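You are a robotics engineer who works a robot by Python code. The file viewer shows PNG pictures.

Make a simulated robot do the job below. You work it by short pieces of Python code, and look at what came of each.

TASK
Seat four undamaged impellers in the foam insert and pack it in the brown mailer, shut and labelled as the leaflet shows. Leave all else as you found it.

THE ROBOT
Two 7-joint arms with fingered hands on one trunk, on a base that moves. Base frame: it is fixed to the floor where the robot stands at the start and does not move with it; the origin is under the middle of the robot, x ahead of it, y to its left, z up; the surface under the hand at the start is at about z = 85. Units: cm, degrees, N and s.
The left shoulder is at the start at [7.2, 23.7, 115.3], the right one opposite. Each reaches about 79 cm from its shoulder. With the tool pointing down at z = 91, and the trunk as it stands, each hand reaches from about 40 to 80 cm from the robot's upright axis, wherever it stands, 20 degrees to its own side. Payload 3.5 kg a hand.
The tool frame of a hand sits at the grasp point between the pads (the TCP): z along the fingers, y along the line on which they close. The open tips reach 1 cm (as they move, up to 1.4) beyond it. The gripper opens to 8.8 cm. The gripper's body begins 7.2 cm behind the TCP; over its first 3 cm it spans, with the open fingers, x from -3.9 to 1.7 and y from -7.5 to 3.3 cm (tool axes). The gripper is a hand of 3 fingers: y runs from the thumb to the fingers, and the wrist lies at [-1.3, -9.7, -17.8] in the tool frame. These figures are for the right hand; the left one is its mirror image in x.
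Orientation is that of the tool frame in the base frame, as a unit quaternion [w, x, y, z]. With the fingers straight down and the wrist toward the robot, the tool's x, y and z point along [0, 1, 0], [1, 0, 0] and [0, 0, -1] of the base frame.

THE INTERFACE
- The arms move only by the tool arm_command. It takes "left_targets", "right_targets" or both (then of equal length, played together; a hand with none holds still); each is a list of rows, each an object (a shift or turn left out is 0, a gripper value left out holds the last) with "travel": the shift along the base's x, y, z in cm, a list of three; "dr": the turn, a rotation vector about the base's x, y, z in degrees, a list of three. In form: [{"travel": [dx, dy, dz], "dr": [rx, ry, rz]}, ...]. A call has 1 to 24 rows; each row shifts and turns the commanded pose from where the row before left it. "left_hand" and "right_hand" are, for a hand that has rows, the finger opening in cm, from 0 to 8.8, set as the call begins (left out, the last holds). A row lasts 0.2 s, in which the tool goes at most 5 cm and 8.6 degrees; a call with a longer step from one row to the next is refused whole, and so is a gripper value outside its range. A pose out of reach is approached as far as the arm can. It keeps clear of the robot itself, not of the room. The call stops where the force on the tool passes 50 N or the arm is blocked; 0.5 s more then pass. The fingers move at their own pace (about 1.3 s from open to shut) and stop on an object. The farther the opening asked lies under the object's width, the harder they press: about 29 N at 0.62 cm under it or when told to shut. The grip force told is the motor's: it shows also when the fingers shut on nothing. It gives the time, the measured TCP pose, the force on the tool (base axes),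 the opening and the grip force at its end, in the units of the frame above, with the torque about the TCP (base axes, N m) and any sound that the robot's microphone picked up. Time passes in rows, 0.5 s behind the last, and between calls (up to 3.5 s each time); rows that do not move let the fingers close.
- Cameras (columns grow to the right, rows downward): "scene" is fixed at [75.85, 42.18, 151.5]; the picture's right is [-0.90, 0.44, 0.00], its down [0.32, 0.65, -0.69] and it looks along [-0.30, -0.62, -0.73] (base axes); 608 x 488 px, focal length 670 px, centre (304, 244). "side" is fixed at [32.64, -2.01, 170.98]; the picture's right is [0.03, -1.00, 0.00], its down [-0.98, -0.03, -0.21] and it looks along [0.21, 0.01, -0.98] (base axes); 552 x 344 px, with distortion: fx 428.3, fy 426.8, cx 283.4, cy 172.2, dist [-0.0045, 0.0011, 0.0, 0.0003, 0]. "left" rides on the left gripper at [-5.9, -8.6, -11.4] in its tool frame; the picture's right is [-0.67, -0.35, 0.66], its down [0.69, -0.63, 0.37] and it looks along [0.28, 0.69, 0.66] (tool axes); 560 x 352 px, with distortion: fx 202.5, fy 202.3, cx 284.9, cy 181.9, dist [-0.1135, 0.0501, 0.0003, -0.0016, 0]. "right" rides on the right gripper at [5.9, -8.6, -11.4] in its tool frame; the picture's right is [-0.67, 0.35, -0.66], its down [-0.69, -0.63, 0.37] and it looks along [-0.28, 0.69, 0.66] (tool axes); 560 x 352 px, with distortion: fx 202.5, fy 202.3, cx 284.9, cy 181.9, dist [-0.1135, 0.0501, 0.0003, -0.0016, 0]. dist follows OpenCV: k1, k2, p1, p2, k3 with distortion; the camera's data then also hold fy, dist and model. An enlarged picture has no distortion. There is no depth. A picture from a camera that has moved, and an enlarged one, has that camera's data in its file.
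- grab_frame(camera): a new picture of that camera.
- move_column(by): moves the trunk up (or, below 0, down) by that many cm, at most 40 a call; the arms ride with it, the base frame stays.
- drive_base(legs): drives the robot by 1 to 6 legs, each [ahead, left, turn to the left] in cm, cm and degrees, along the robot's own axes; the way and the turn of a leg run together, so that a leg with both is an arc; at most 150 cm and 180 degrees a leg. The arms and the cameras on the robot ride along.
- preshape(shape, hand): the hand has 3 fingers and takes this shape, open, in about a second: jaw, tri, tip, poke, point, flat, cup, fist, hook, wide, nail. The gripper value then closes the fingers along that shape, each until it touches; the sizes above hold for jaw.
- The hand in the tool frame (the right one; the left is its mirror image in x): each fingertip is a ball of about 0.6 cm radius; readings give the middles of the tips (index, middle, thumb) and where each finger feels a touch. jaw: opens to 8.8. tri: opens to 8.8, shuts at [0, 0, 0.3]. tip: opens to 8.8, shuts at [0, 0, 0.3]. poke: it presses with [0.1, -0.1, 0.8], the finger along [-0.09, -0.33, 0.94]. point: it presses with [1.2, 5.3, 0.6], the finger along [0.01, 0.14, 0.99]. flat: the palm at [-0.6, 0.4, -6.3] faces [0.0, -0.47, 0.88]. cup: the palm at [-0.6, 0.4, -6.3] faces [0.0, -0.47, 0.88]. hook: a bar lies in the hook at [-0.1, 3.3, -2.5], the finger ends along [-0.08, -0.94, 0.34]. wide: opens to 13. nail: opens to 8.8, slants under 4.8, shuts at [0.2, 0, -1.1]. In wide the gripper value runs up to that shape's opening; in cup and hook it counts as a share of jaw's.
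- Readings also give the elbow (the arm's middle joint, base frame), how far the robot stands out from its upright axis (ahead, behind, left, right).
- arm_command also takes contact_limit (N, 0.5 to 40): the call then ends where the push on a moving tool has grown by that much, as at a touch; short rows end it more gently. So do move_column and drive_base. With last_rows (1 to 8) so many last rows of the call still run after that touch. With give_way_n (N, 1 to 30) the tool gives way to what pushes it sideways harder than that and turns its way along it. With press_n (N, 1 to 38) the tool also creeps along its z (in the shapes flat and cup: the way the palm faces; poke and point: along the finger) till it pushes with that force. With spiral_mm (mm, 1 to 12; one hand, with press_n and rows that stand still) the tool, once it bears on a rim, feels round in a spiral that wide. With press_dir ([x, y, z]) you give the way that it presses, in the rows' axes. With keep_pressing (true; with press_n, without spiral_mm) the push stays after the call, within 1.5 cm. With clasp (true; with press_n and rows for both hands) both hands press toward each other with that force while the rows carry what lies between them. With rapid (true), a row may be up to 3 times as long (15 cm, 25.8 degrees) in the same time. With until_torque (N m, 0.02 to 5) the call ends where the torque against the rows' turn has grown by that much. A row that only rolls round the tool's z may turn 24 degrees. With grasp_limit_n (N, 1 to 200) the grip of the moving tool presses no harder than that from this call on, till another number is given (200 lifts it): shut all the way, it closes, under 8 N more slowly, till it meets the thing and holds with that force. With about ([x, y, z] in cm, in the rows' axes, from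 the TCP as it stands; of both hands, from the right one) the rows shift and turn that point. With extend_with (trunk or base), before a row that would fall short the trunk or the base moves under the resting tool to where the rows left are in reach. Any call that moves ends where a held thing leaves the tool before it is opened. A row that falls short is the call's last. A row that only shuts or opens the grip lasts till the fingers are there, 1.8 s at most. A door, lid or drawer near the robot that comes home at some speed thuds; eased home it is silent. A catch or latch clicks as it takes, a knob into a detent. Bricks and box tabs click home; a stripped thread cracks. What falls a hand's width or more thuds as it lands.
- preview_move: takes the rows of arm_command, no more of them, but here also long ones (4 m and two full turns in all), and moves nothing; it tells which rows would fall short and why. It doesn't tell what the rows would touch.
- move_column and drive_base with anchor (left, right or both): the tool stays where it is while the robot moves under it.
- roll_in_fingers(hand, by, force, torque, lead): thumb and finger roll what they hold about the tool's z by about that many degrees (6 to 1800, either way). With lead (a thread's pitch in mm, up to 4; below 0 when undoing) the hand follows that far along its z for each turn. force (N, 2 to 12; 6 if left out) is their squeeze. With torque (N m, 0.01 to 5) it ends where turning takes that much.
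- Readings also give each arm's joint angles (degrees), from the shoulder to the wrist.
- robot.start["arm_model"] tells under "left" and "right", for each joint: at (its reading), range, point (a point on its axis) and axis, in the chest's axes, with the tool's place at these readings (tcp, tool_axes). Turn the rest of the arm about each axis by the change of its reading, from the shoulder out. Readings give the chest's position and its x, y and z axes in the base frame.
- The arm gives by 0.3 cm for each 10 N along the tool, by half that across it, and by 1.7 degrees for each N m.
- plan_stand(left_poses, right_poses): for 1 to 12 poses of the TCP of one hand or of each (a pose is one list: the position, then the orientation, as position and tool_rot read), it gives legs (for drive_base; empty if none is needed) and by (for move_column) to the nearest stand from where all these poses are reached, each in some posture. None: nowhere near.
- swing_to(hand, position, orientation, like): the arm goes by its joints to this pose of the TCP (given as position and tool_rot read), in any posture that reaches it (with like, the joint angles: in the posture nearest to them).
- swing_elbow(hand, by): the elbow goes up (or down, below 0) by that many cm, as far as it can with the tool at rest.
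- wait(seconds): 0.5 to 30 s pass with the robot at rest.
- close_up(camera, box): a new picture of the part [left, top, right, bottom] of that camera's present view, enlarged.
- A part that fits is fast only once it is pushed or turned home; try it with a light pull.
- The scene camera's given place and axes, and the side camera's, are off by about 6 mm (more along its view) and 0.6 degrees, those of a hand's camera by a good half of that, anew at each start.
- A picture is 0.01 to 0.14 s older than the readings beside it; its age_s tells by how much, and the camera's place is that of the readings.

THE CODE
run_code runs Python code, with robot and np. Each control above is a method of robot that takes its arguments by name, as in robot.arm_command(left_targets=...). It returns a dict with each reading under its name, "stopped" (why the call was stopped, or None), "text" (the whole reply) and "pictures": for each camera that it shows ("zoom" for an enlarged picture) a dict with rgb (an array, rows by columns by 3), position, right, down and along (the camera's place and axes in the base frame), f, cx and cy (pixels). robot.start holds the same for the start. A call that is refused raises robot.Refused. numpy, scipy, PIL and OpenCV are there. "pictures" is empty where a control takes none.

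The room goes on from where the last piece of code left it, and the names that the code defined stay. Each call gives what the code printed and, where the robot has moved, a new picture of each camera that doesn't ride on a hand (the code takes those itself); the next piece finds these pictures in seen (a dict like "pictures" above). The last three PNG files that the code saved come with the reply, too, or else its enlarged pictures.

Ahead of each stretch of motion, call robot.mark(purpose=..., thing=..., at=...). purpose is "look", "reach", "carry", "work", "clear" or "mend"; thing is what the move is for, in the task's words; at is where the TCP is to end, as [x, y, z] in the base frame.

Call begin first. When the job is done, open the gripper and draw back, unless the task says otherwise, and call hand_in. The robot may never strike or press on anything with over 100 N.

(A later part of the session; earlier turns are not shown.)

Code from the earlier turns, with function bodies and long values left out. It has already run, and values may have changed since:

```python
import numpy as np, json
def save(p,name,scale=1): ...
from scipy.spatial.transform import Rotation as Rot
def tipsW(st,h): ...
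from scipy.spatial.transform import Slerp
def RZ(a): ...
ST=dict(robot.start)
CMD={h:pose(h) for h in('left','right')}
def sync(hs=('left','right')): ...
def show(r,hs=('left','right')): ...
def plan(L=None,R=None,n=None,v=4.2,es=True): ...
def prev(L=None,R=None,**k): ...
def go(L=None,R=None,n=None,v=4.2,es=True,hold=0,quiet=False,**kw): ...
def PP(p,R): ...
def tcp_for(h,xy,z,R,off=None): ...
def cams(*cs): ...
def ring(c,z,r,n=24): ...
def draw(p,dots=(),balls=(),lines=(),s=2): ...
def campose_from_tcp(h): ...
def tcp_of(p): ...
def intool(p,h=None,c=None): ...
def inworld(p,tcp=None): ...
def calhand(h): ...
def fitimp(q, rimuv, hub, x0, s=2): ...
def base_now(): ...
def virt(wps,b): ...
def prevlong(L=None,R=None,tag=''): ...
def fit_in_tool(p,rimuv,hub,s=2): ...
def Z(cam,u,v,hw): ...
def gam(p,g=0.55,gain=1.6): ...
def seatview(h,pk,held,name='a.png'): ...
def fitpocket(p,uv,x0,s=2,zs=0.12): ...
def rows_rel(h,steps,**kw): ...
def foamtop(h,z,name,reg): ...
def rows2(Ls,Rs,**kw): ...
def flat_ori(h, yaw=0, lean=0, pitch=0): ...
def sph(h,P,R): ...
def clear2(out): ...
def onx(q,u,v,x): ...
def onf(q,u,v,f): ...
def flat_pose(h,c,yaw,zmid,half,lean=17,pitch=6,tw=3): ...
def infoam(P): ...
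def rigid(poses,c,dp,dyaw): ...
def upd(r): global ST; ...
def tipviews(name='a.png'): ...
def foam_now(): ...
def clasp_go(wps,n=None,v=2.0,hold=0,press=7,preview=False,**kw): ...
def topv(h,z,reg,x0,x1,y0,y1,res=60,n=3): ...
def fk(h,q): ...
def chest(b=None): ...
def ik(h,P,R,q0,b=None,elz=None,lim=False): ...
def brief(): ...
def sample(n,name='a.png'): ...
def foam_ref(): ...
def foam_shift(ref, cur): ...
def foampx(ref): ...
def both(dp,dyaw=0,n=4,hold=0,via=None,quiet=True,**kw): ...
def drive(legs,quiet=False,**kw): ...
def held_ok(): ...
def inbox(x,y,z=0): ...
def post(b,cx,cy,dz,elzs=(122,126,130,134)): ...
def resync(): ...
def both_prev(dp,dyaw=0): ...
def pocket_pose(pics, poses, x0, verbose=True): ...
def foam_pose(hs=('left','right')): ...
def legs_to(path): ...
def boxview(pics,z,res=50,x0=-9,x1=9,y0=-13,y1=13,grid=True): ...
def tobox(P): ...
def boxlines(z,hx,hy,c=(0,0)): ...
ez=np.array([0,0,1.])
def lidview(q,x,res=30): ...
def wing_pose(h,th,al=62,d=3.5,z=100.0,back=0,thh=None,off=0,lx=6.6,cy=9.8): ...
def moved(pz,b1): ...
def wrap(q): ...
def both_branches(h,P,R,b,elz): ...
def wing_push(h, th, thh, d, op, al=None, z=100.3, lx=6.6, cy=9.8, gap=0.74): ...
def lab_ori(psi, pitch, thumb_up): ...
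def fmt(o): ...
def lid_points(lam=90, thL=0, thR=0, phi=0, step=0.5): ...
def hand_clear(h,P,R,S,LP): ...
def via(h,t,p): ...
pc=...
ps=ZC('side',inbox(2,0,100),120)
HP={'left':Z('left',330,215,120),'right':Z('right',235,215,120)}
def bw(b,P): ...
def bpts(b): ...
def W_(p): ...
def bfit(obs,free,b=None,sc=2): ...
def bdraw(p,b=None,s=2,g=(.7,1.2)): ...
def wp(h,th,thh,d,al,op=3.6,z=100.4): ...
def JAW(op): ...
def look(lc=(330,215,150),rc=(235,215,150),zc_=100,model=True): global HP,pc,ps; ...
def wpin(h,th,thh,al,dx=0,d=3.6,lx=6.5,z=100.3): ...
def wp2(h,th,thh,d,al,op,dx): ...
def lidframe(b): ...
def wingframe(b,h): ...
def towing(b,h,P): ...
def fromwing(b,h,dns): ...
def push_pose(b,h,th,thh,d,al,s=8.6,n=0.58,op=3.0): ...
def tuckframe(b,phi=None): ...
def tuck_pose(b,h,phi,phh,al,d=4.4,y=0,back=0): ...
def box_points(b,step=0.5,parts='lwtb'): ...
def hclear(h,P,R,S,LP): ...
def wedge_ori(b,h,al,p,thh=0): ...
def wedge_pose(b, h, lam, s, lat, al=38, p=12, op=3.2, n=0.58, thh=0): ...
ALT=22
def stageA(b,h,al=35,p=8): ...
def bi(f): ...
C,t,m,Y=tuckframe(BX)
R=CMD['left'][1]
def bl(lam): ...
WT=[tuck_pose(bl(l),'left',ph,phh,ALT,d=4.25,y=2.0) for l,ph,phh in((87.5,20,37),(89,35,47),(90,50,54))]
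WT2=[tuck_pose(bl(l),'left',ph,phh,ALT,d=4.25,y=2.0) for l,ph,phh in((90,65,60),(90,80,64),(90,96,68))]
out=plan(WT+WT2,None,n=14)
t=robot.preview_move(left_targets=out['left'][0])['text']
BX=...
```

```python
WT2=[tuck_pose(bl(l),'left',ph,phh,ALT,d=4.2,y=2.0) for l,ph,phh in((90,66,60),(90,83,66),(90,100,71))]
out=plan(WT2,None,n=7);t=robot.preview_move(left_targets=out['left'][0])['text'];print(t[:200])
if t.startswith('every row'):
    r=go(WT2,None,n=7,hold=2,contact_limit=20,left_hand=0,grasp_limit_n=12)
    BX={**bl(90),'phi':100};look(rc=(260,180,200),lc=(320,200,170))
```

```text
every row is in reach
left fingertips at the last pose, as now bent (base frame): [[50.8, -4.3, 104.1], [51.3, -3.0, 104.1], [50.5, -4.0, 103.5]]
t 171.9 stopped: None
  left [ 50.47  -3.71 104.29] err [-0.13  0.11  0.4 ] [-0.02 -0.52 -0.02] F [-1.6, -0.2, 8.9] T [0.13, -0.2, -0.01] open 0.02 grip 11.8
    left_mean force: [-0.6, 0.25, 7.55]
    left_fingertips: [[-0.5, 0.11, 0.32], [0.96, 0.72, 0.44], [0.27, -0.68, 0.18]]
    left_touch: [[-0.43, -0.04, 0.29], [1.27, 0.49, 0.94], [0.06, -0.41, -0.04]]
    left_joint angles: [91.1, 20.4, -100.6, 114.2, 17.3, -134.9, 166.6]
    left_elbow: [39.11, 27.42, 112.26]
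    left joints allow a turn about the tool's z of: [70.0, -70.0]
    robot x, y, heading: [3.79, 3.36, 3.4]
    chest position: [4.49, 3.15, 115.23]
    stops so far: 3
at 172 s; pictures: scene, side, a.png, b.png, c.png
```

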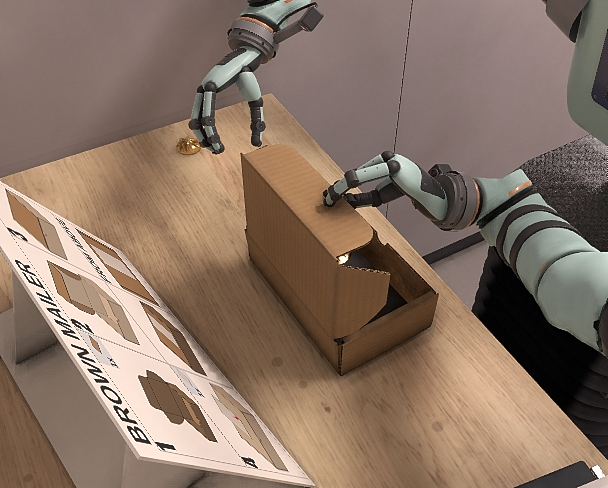

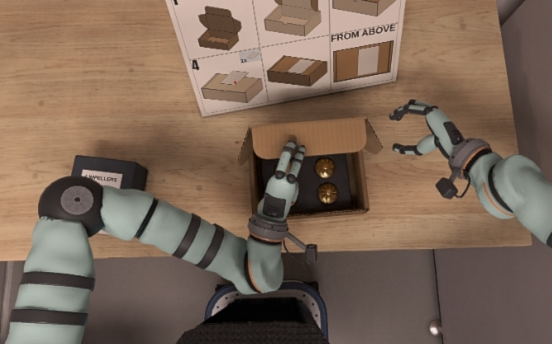

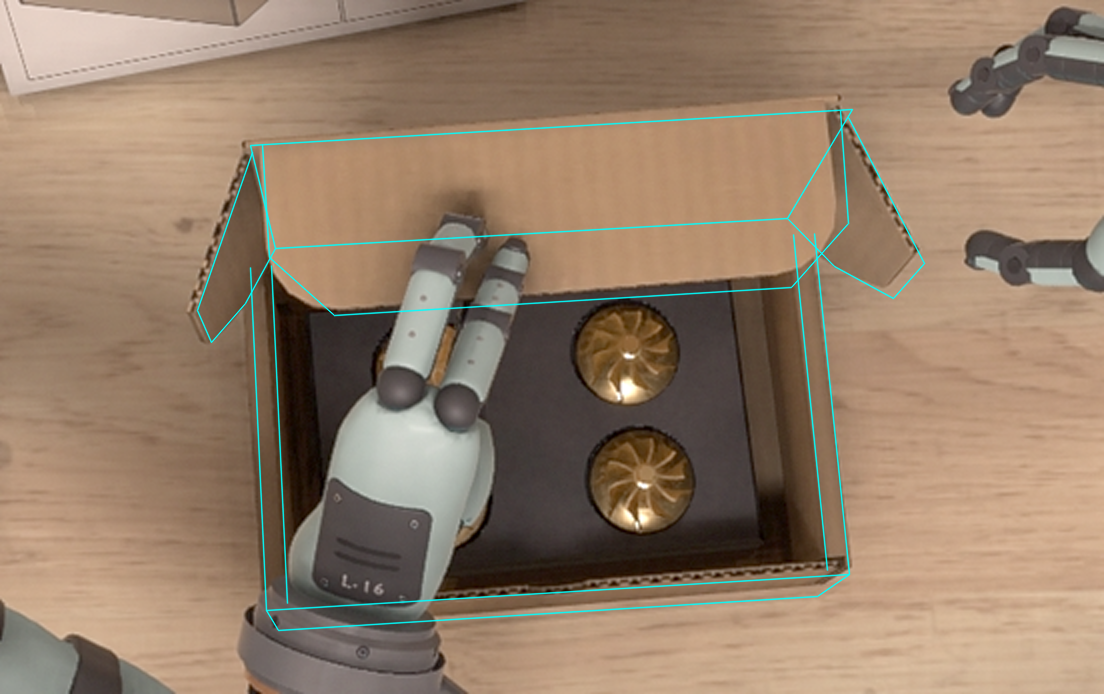

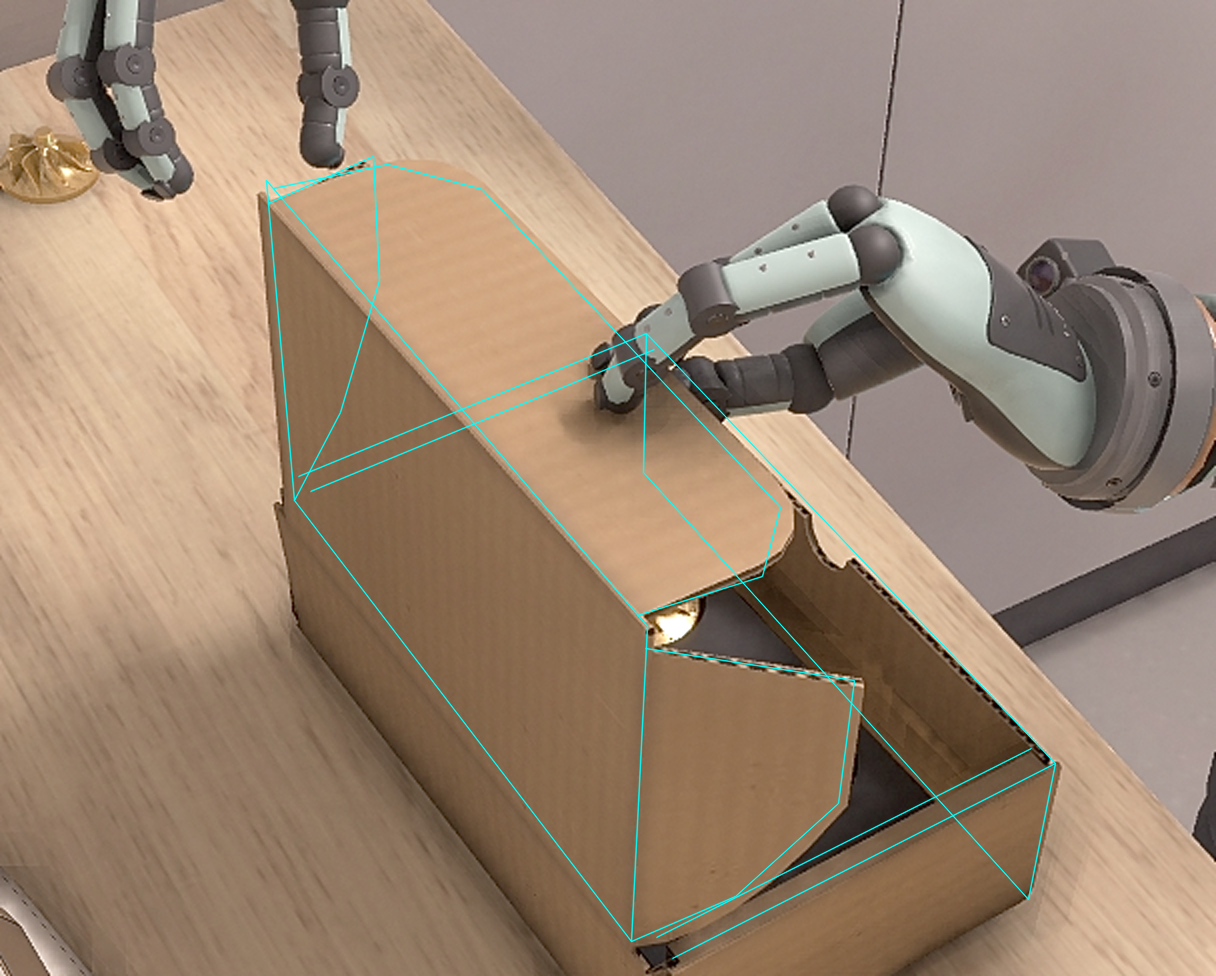

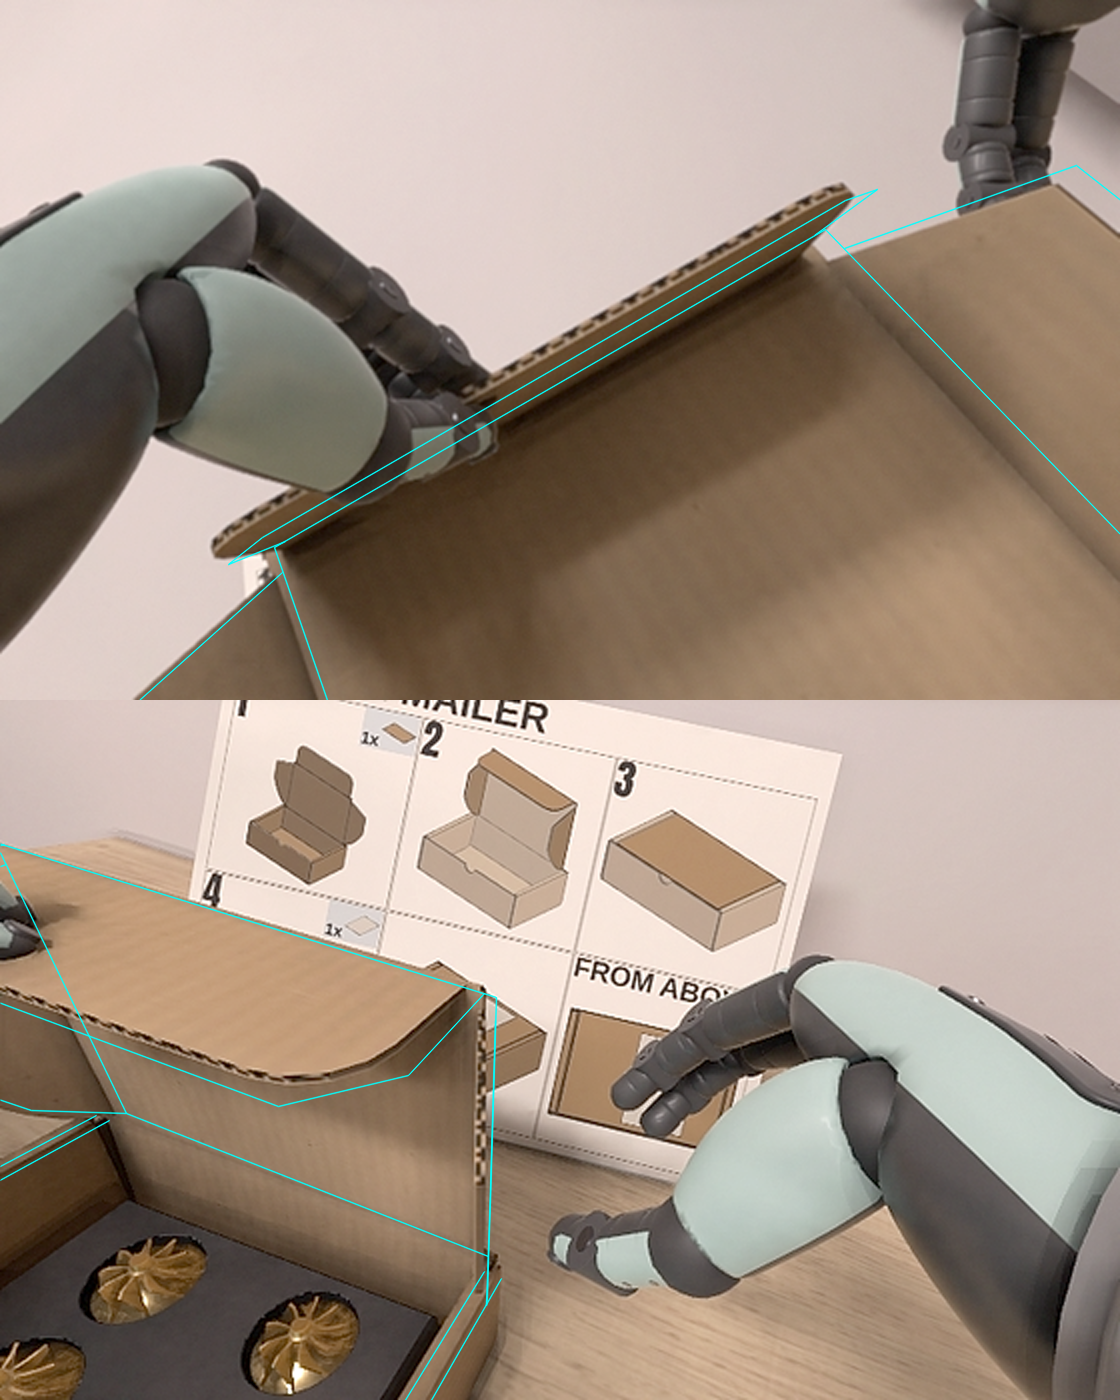

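```python
BX=bfit([(ps,dict(FR=(849,563),tipL=(189,313),lowL=(204,343),tipR=(920,255),lowR=(889,288),lidL=(244,143),lidR=(839,97))),(pc,dict(FL=(1058,764),FbL=(1032,899),lidL=(646,625),lidR=(260,194),tipL=(862,682),BL=(668,966),hingeL=(632,943),tk2L=(783,497))),(HP['right'],dict(lidR=(480,288),tk2R=(270,378)))],['x','y','yaw','lam','thL','thR','bt','phi'],BX)
BC=np.array([BX['x'],BX['y']]);BY=BX['yaw'];ex=RZ(BY).apply([1,0,0]);ey=RZ(BY).apply([0,1,0])
br={**BX,'phi':52,'lam':92}
endL=wedge_pose(br,'left',92,10.6,4.6,35,8,op=3.9,n=1.1)
P0=CMD['left'][0];sl=Slerp([0,1],Rot.concatenate([CMD['left'][1],endL[1]]))
WL=[(P0+2.6*ez-0.8*ex+1.5*ey,sl(.08)),(P0+4.0*ez-0.8*ex+7.5*ey,sl(.35)),(P0+2.0*ez+0.8*ex+13.2*ey,sl(.72)),endL]
out=plan(WL,None);print(len(out['left'][0]),robot.preview_move(left_targets=out['left'][0])['text'][:200])
LP=box_points(br);print([hclear('left',out['left'][2][i],out['left'][3][i],JAW(4.6),LP) for i in range(len(out['left'][2]))])
print(tobox(P0),tobox(endL[0]))
```

```text
{'x': 48.28, 'y': -5.99, 'yaw': 5.87, 'lam': 90.2, 'thL': 65.12, 'thR': 61.4, 'phi': 94.58, 'bt': 3.83} [0.1  0.09 0.02 0.1  0.03 0.08 0.19 0.1  0.14 0.23 0.14 0.1  0.2  0.17 0.08 0.4  0.08]
10 every row is in reach
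left fingertips at the last pose, as now bent (base frame): [[52.9, 8.7, 101.9], [53.5, 9.9, 101.0], [52.1, 9.2, 101.5]]
[(0.1, 1), (-0.6, 1), (0.4, 1), (1.0, 1), (1.5, 0), (2.6, 0), (3.5, 5), (3.3, 5), (2.3, 5), (1.8, 5), (1.8, 5)]
[  2.53   1.92 103.89] [  5.98  14.61 101.82]
at 172 s; pictures: scene, side
```

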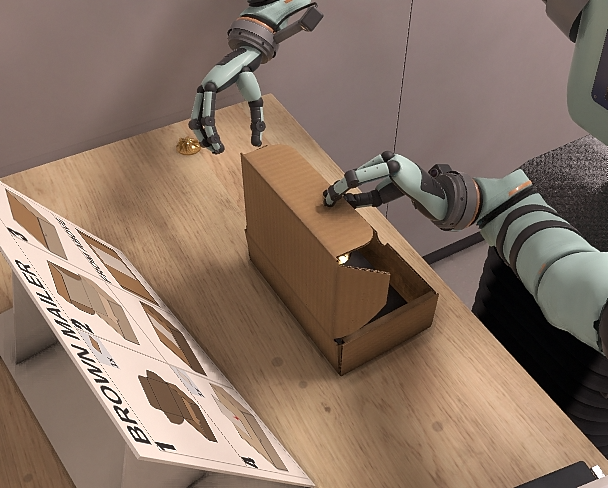

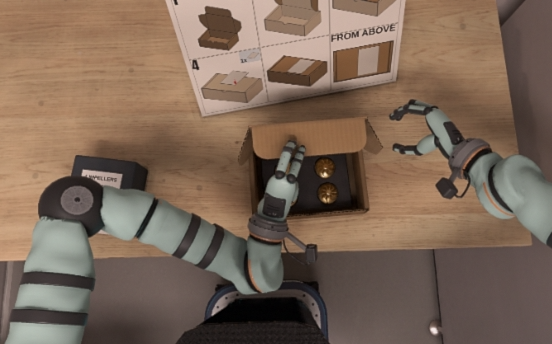

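```python
WL=[(P0+2.8*ez-1.2*ex+0.8*ey,sl(.06)),(P0+4.3*ez-1.3*ex+7.5*ey,sl(.35)),(P0+2.2*ez+0.6*ex+13.2*ey,sl(.72)),endL]
out=plan(WL,None,n=13);rows=[{'travel':[0,0,0.1]},{'travel':[0,0,-0.1]}][:0]+[{'travel':[0,0,0]}]*2+out['left'][0]
robot.mark(purpose='reach',thing='side wings and lid of the mailer',at=[float(x) for x in endL[0]])
r=upd(robot.arm_command(left_targets=rows,left_hand=4.6));CMD['left']=out['left'][1];show(r)
if r['stopped']: sync(['left'])
BX=dict(br);look(lc=(340,200,170),rc=(225,200,170))
```

```text
t 177.6 stopped: None
  left [ 52.73   9.21 101.75] err [-0.    0.05 -0.07] [-0.27 -0.18  0.09] F [-0.1, -0.1, -0.2] T [-0.01, -0.01, -0.02] open 4.61 grip 0.1
  right [ 54.99 -20.43 101.48] err [0.01 0.   0.01] [0.28 0.08 0.05] F [-0.4, -0.6, 0.3] T [-0.04, 0.03, 0.01] open 3.69 grip 0.0
    left_fingertips: [[-0.48, 2.9, 0.26], [0.88, 2.89, 0.29], [-0.04, -2.98, 0.14]]
    left_joint angles: [82.8, 60.6, -71.9, 126.5, 54.5, -66.7, 132.5]
    left_elbow: [32.18, 46.96, 116.4]
    right_fingertips: [[0.41, 2.45, 0.29], [-0.86, 2.56, 0.33], [0.07, -2.56, 0.3]]
    right_joint angles: [120.3, 96.6, -132.5, 119.3, -143.2, 1.1, -74.2]
    right_elbow: [21.97, -46.29, 127.15]
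    left joints allow a turn about the tool's z of: [350.0, -40.0]
    robot x, y, heading: [3.79, 3.36, 3.4]
    chest position: [4.68, 3.2, 115.19]
    stops so far: 3
at 178 s; pictures: scene, side, a.png, b.png, c.png
```

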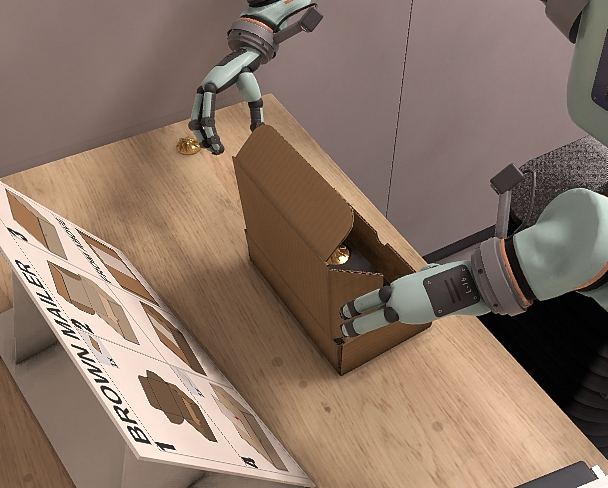

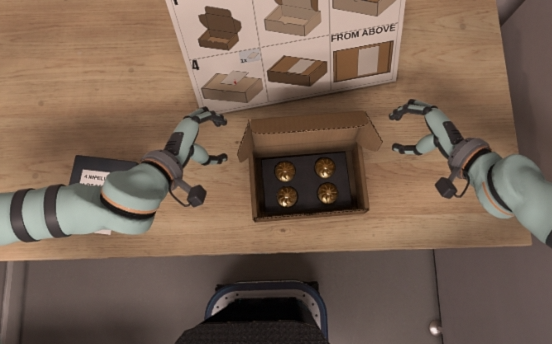

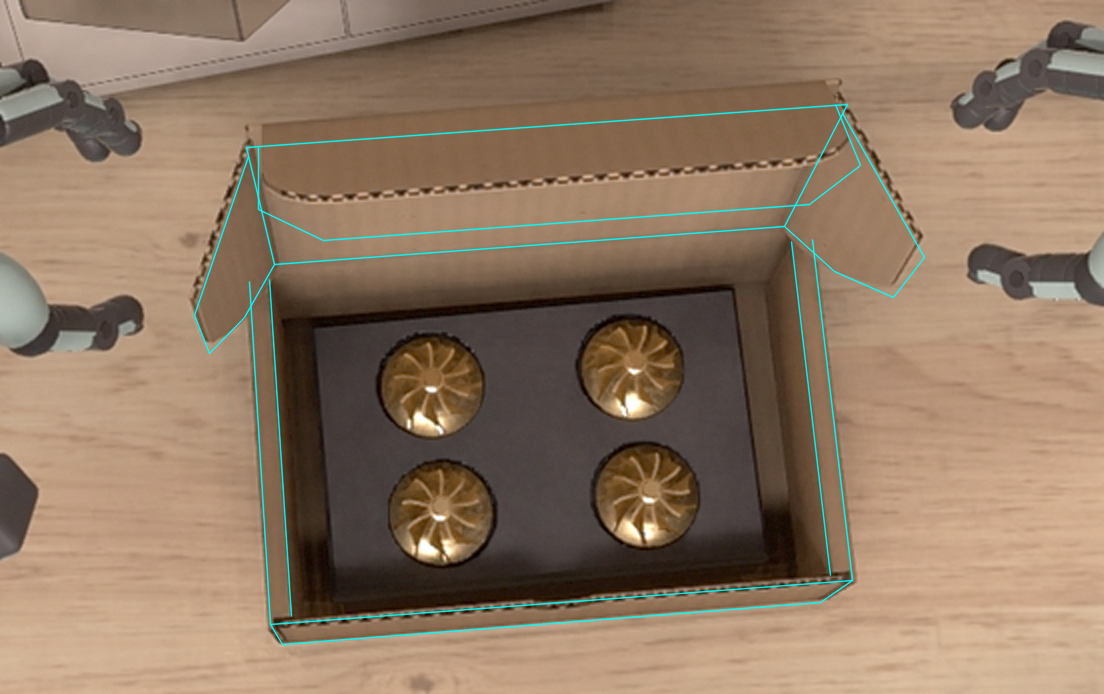

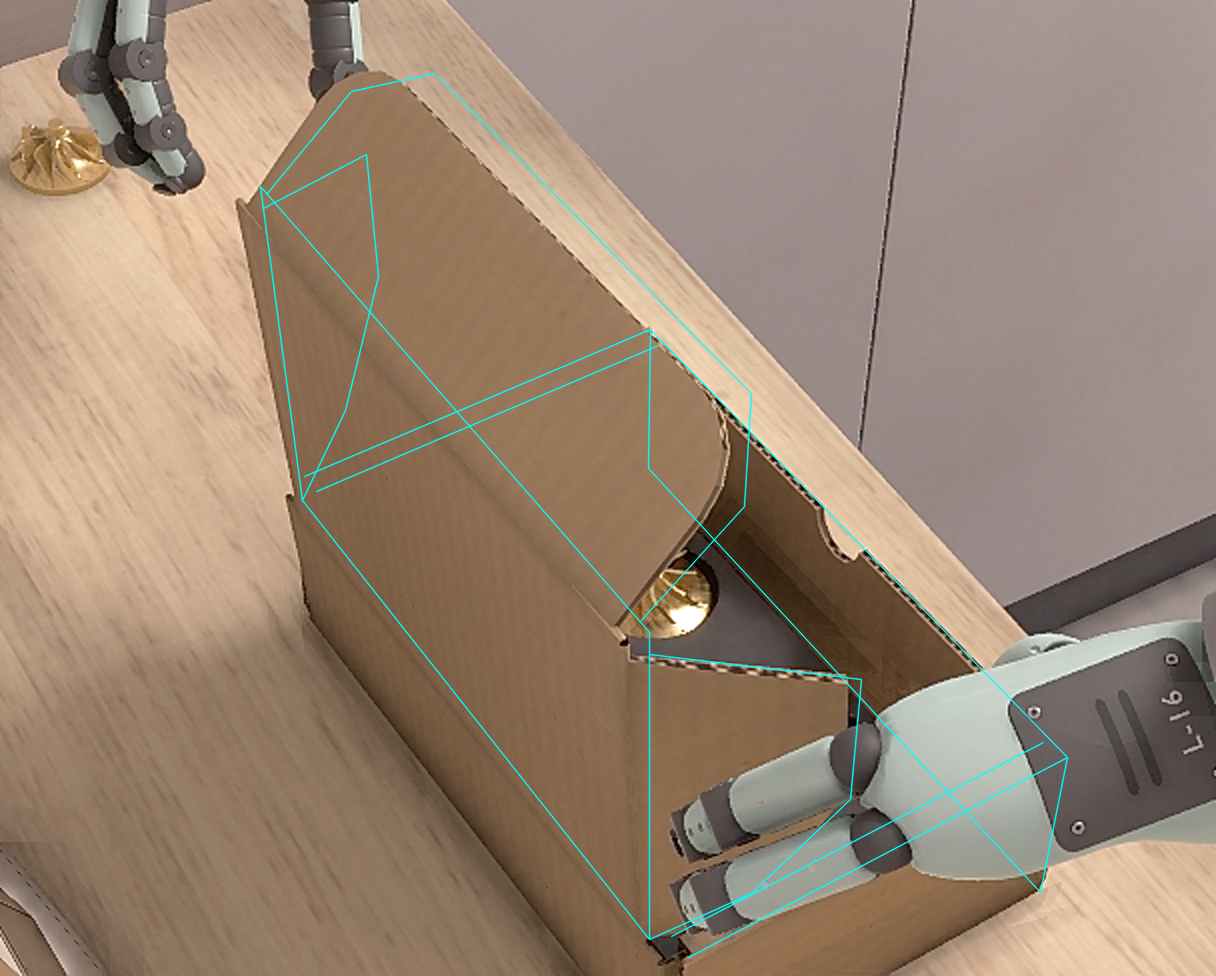

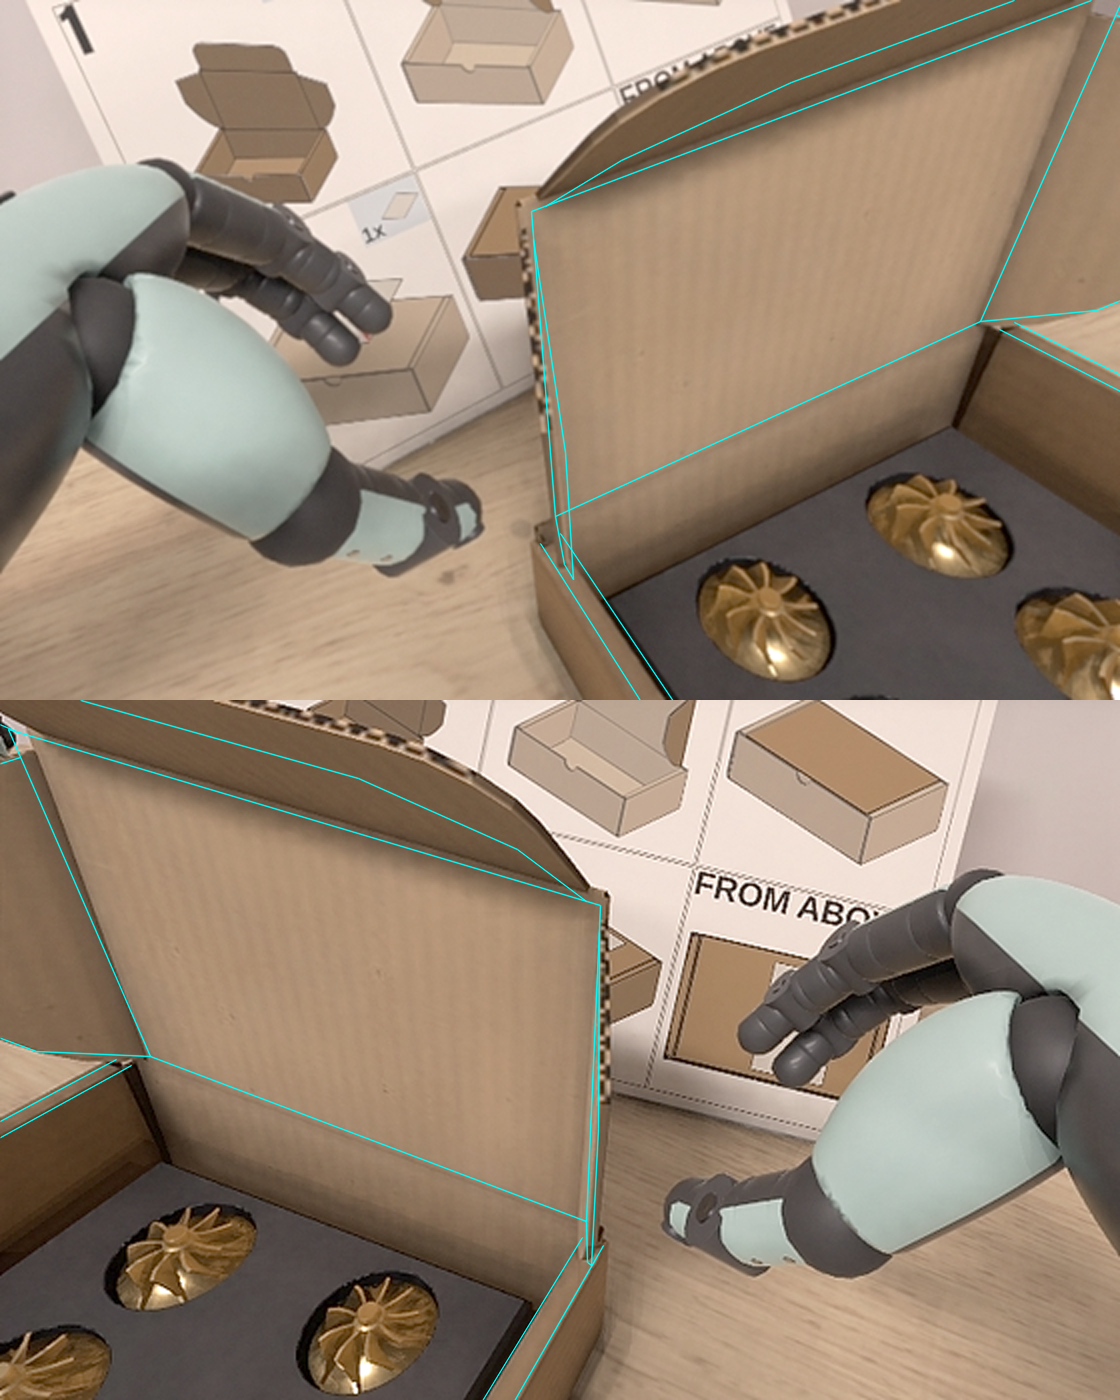

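```python
BX=bfit([(ps,dict(FR=(852,574),FL=(273,621),FbL=(284,643),tipL=(193,302),lowL=(208,343),tipR=(922,237),lowR=(894,286),lidL=(247,127),lidR=(840,82),tk2L=(312,200),tk2R=(800,162))),(pc,dict(FR=(653,331),lidL=(622,641),lidR=(239,201),tipL=(846,680),BL=(684,956))),(HP['left'],dict(lidL=(522,198))),(HP['right'],dict(lidR=(606,192)))],['x','y','yaw','lam','thL','thR','bt','phi'],BX)
BC=np.array([BX['x'],BX['y']]);BY=BX['yaw'];ex=RZ(BY).apply([1,0,0]);ey=RZ(BY).apply([0,1,0])
OP=3.5
def SA(h,al=35,p=8):
    l0=BX['lam'];b1={**BX,'bt':3};b2={**BX,'bt':1};b3={**BX,'bt':0}
    return [wedge_pose(BX,h,l0,10.7,2.6,al,p,OP,n=1.05),wedge_pose(BX,h,l0,10.7,0.6,al,p,OP,n=1.0),wedge_pose(BX,h,l0-2,10.7,-1.1,al,p,OP,n=0.8),wedge_pose(b1,h,82,10.1,-1.1,al,p,OP),wedge_pose(b2,h,68,9.1,-1.0,al,p,OP),wedge_pose(b3,h,53,8.0,-0.8,al,p,OP),wedge_pose(b3,h,38,6.9,-0.5,al,p,OP)]
A={h:SA(h) for h in CMD}
for h in CMD:
    for w,l,bt in zip(A[h],(BX['lam'],BX['lam'],BX['lam']-2,82,68,53,38),(BX['bt'],)*3+(3,1,0,0)):
        th=w[0]+w[1].apply([0,-OP/2-.6,.28]);dns=towing({**BX,'lam':l,'bt':bt,'thL':90,'thR':90},h,th)
        print(h,l,np.round(tobox(w[0]),1),'thumb x,lat,s',np.round(dns,1),round(th[2],1),hclear(h,*w,JAW(OP)[[2,3,4,6,7,8,9,10,11]],box_points({**BX,'lam':l,'bt':bt},parts='ltb')))
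out=plan(A['left'],A['right'],n=16);print(robot.preview_move(left_targets=out['left'][0],right_targets=out['right'][0])['text'][:250],clear2(out).min())
q=np.array(ST['right_joint angles'])
for w in A['right']: q,e,pts=ik('right',*w,q,lim=True);print(np.round(q),e,np.round(pts[3],1))
```

```text
{'x': 48.37, 'y': -5.96, 'yaw': 6.07, 'lam': 95.06, 'thL': 65.69, 'thR': 61.16, 'phi': 48.09, 'bt': 3.1} [0.08 0.13 0.1  0.12 0.04 0.02 0.03 0.13 0.09 0.21 0.18 0.21 0.16 0.13 0.02 0.11 0.19 0.16]
left 95.06 [  6.6  12.6 101.9] thumb x,lat,s [3.5 2.6 9.4] 101.3 (2.9, 0)
left 95.06 [  6.6  10.6 101.9] thumb x,lat,s [3.5 0.6 9.4] 101.3 (1.4, 0)
left 93.06 [  6.    8.9 101.9] thumb x,lat,s [ 3.8 -1.1  9.6] 101.4 (0.9, 0)
left 82 [  3.8   8.9 101.4] thumb x,lat,s [ 4.1 -1.1  9.9] 100.8 (1.0, 0)
left 68 [  1.7   9.  100. ] thumb x,lat,s [ 3.8 -1.  10. ] 99.5 (1.2, 4)
left 53 [ 0.2  9.2 98.3] thumb x,lat,s [ 3.3 -0.8 10.1] 97.7 (0.9, 4)
left 38 [-0.5  9.5 96.5] thumb x,lat,s [ 2.4 -0.5 10. ] 95.9 (0.8, 3)
right 95.06 [  6.6 -12.6 101.9] thumb x,lat,s [3.5 2.6 9.4] 101.3 (2.9, 0)
right 95.06 [  6.6 -10.6 101.9] thumb x,lat,s [3.5 0.6 9.4] 101.3 (1.4, 0)
right 93.06 [  6.   -8.9 101.9] thumb x,lat,s [ 3.8 -1.1  9.6] 101.4 (0.9, 0)
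right 82 [  3.8  -8.9 101.4] thumb x,lat,s [ 4.1 -1.1  9.9] 100.8 (1.0, 0)
right 68 [  1.7  -9.  100. ] thumb x,lat,s [ 3.8 -1.  10. ] 99.5 (1.2, 4)
right 53 [ 0.2 -9.2 98.3] thumb x,lat,s [ 3.3 -0.8 10.1] 97.7 (0.9, 4)
right 38 [-0.5 -9.5 96.5] thumb x,lat,s [ 2.4 -0.5 10. ] 95.9 (0.8, 3)
every row is in reach
left fingertips at the last pose, as now bent (base frame): [[49.8, 3.2, 96.9], [49.8, 4.4, 96.1], [44.0, 3.1, 95.8]]
right fingertips at the last pose, as now bent (base frame): [[51.3, -14.6, 96.8], [51.5, -15.8, 96.1], [46.4, 15.4
[ 128.   86. -140.  115. -140.   -0.  -71.] 0.0 [ 25.7 -43.3 129.7]
[ 124.   86. -133.  118. -142.    5.  -71.] 0.0 [ 26.3 -43.3 129.1]
[ 121.   86. -129.  120. -146.   10.  -70.] 0.0 [ 26.6 -43.4 128.6]
[ 119.   90. -127.  125. -150.   13.  -70.] 0.0 [ 25.1 -44.6 127.7]
[ 113.   93. -123.  129. -157.   15.  -67.] 0.0 [ 23.9 -45.8 126.4]
[ 100.   96. -112.  132. -161.   18.  -68.] 0.0 [ 23.1 -46.8 124.5]
[  82.   96.  -96.  132. -161.   19.  -72.] 0.01 [ 22.6 -47.6 122.1]
at 178 s; pictures: scene, side
```

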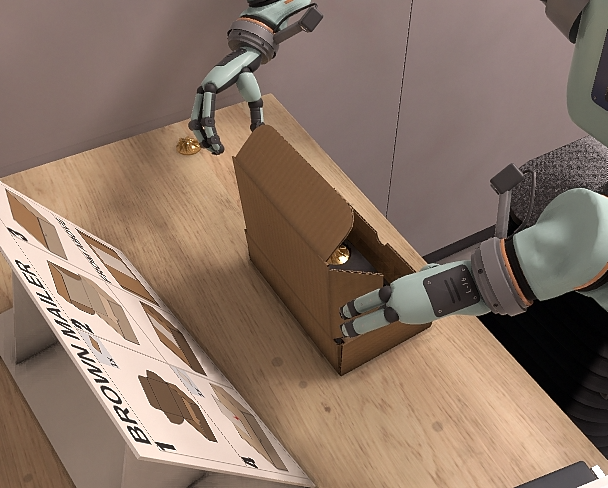

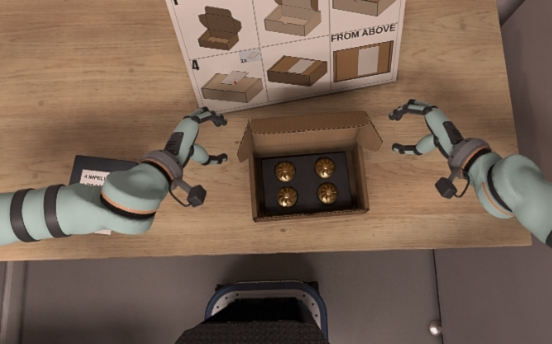

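```python
robot.mark(purpose='work',thing='close the mailer lid with its wings inside',at=[float(x) for x in A['right'][-1][0]])
r=go(A['left'][:5],A['right'][:5],n=12,hold=2,contact_limit=12,left_hand=OP,right_hand=OP)
BX0=dict(BX);BX={**BX,'lam':68,'bt':1,'thL':113,'thR':113};look(lc=(340,220,170),rc=(225,220,170),zc_=97)
```

```text
t 183.3 stopped: None
  left [49.17  3.23 99.98] err [ 0.06  0.05 -0.05] [-0.18 -0.15 -0.28] F [-0.4, 0.6, 1.1] T [0.0, -0.01, -0.04] open 3.5 grip 0.1
  right [ 51.15 -14.64 100.13] err [0.14 0.1  0.1 ] [ 0.11 -0.01 -0.07] F [2.3, -1.6, 3.0] T [-0.02, -0.06, 0.08] open 3.5 grip 0.1
    left_mean force: [-1.14, 0.96, 0.68]
    left_fingertips: [[-0.44, 2.34, 0.27], [0.88, 2.43, 0.26], [0.06, -2.38, 0.24]]
    left_touch: [-, [1.06, 1.74, 0.42], [-0.39, -2.27, 0.55]]
    left_joint angles: [83.0, 48.5, -74.3, 128.6, 51.9, -81.3, 145.5]
    left_elbow: [35.27, 42.2, 114.18]
    right_mean force: [2.25, -1.24, 3.28]
    right_fingertips: [[0.6, 2.27, 0.22], [-1.01, 2.34, 0.25], [-0.05, -2.57, 0.19]]
    right_touch: [[0.48, 1.75, 0.39], [-1.0, 1.87, 0.43], [0.39, -2.35, 0.52]]
    right_joint angles: [105.2, 95.0, -113.7, 130.3, -150.5, 17.3, -75.4]
    right_elbow: [23.26, -46.35, 125.67]
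    left joints allow a turn about the tool's z of: [350.0, -30.0]
    right joints allow a turn about the tool's z of: [360.0, -190.0]
    robot x, y, heading: [3.79, 3.36, 3.4]
    chest position: [4.58, 3.18, 115.46]
    stops so far: 3
at 183 s; pictures: scene, side, a.png, b.png, c.png
```

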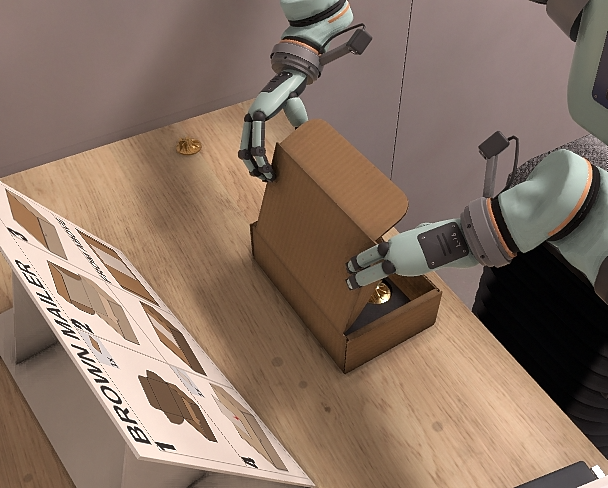

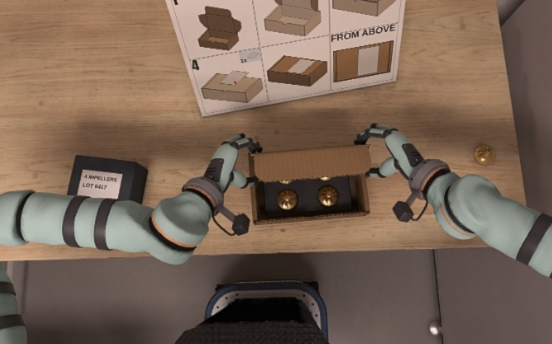

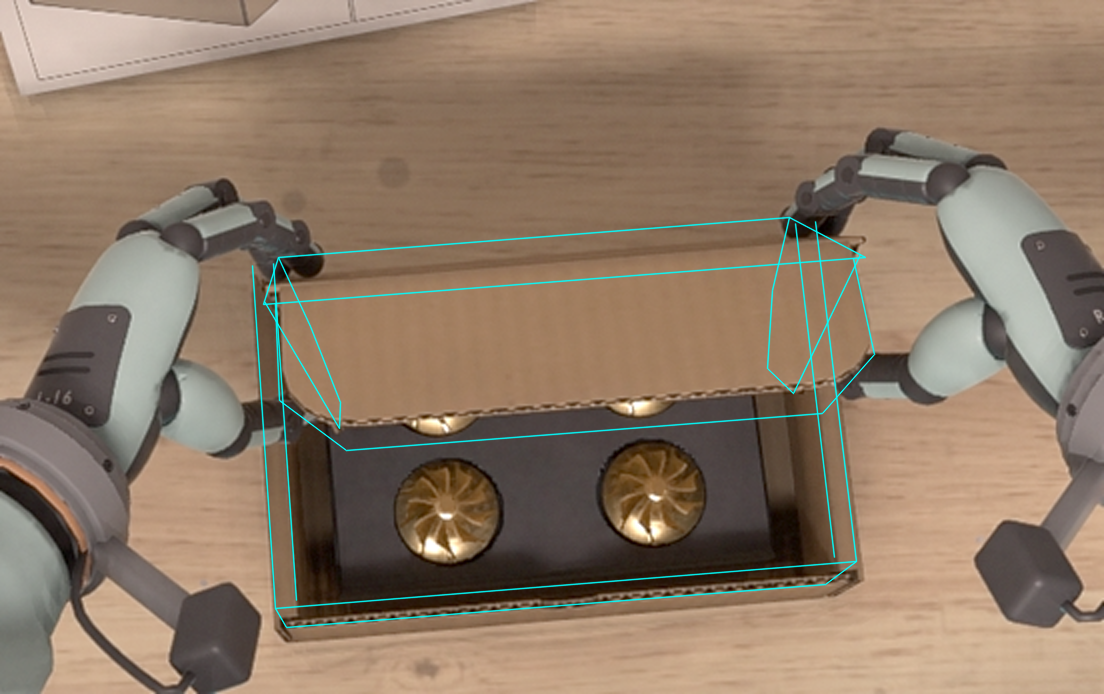

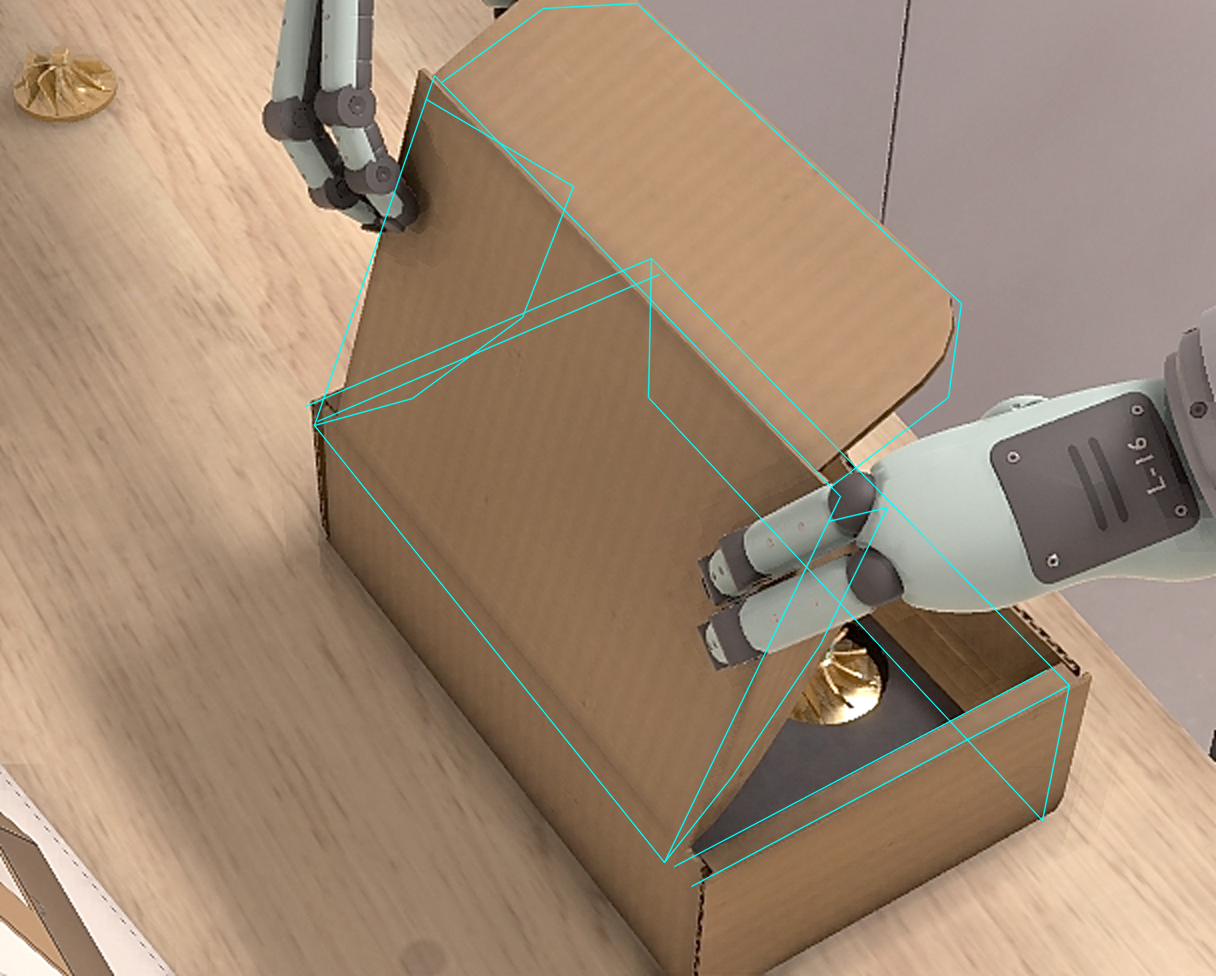

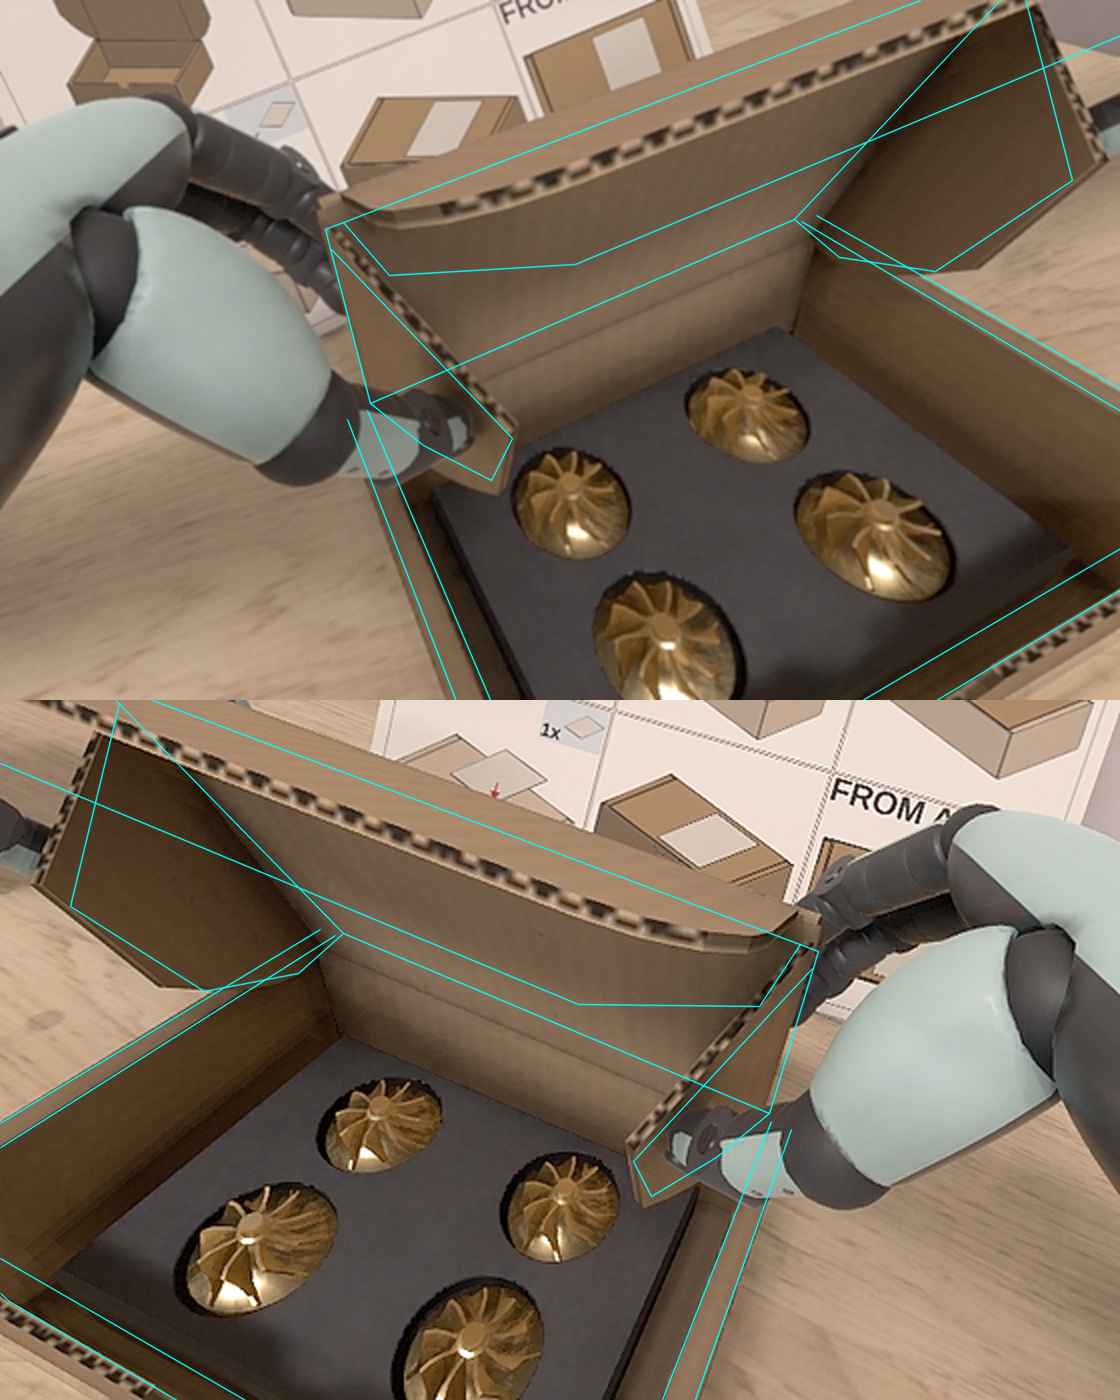

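```python
BX=bfit([(ps,dict(FR=(861,574),FL=(277,627),FbL=(289,641),lidL=(268,286),lidR=(862,240),tk2L=(345,426),tk2R=(815,386))),(pc,dict(FL=(1085,676),lidR=(421,71),BL=(704,876),BR=(313,402))),(HP['left'],dict(lidL=(318,198),tipL=(515,422),lowL=(502,492),tipR=(1107,160),lowR=(978,268))),(HP['right'],dict(lidR=(820,212),tipR=(626,440),lowR=(645,504),tipL=(36,184),lowL=(160,286)))],['x','y','yaw','lam','thL','thR','bt','phi'],{**BX,'lam':75})
BC=np.array([BX['x'],BX['y']]);BY=BX['yaw'];ex=RZ(BY).apply([1,0,0]);ey=RZ(BY).apply([0,1,0])
for h in CMD:
    b9={**BX,'thL':90,'thR':90};print(h,[np.round(towing(b9,h,t),2) for t in tipsW(ST,h)])
b3={**BX,'bt':0}
A={h:[wedge_pose(b3,h,l,s,lat,35,8,OP,n=0.5) for l,s,lat in((63,8.5,-1.0),(50,7.6,-0.8),(37,6.8,-0.55))] for h in CMD}
for h in CMD: print([np.round(w[0]-CMD[h][0],2) for w in A[h]])
out=plan(A['left'],A['right'],n=7);t=robot.preview_move(left_targets=out['left'][0],right_targets=out['right'][0])['text'];print(t[:150])
```

```text
{'x': 47.87, 'y': -6.01, 'yaw': 6.38, 'lam': 75.84, 'thL': 112.16, 'thR': 112.57, 'phi': 50.12, 'bt': -6.27} [0.09 0.16 0.03 0.3  0.15 0.04 0.34 0.04 0.14 0.14 0.14 0.12 0.06 0.03 0.31 0.12 0.25 0.18 0.11 0.19 0.09]
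left [array([-0.9 , -1.35,  8.78]), array([-0.93, -0.27,  8.02]), array([ 3.81, -0.88,  9.01])]
right [array([-0.88, -1.51,  9.06]), array([-0.84, -0.21,  8.11]), array([ 3.98, -0.99,  9.23])]
[array([-1.15, -0.11, -0.81]), array([-2.16, -0.02, -2.31]), array([-2.79,  0.16, -3.78])]
[array([-1.05, -0.1 , -0.81]), array([-2.02, -0.41, -2.31]), array([-2.6 , -0.73, -3.78])]
every row is in reach
left fingertips at the last pose, as now bent (base frame): [[48.7, 3.1, 96.6], [48.8, 4.2, 95.8], [44.0, 3.0, 95.6]]
right fing
at 183 s; pictures: scene, side
```

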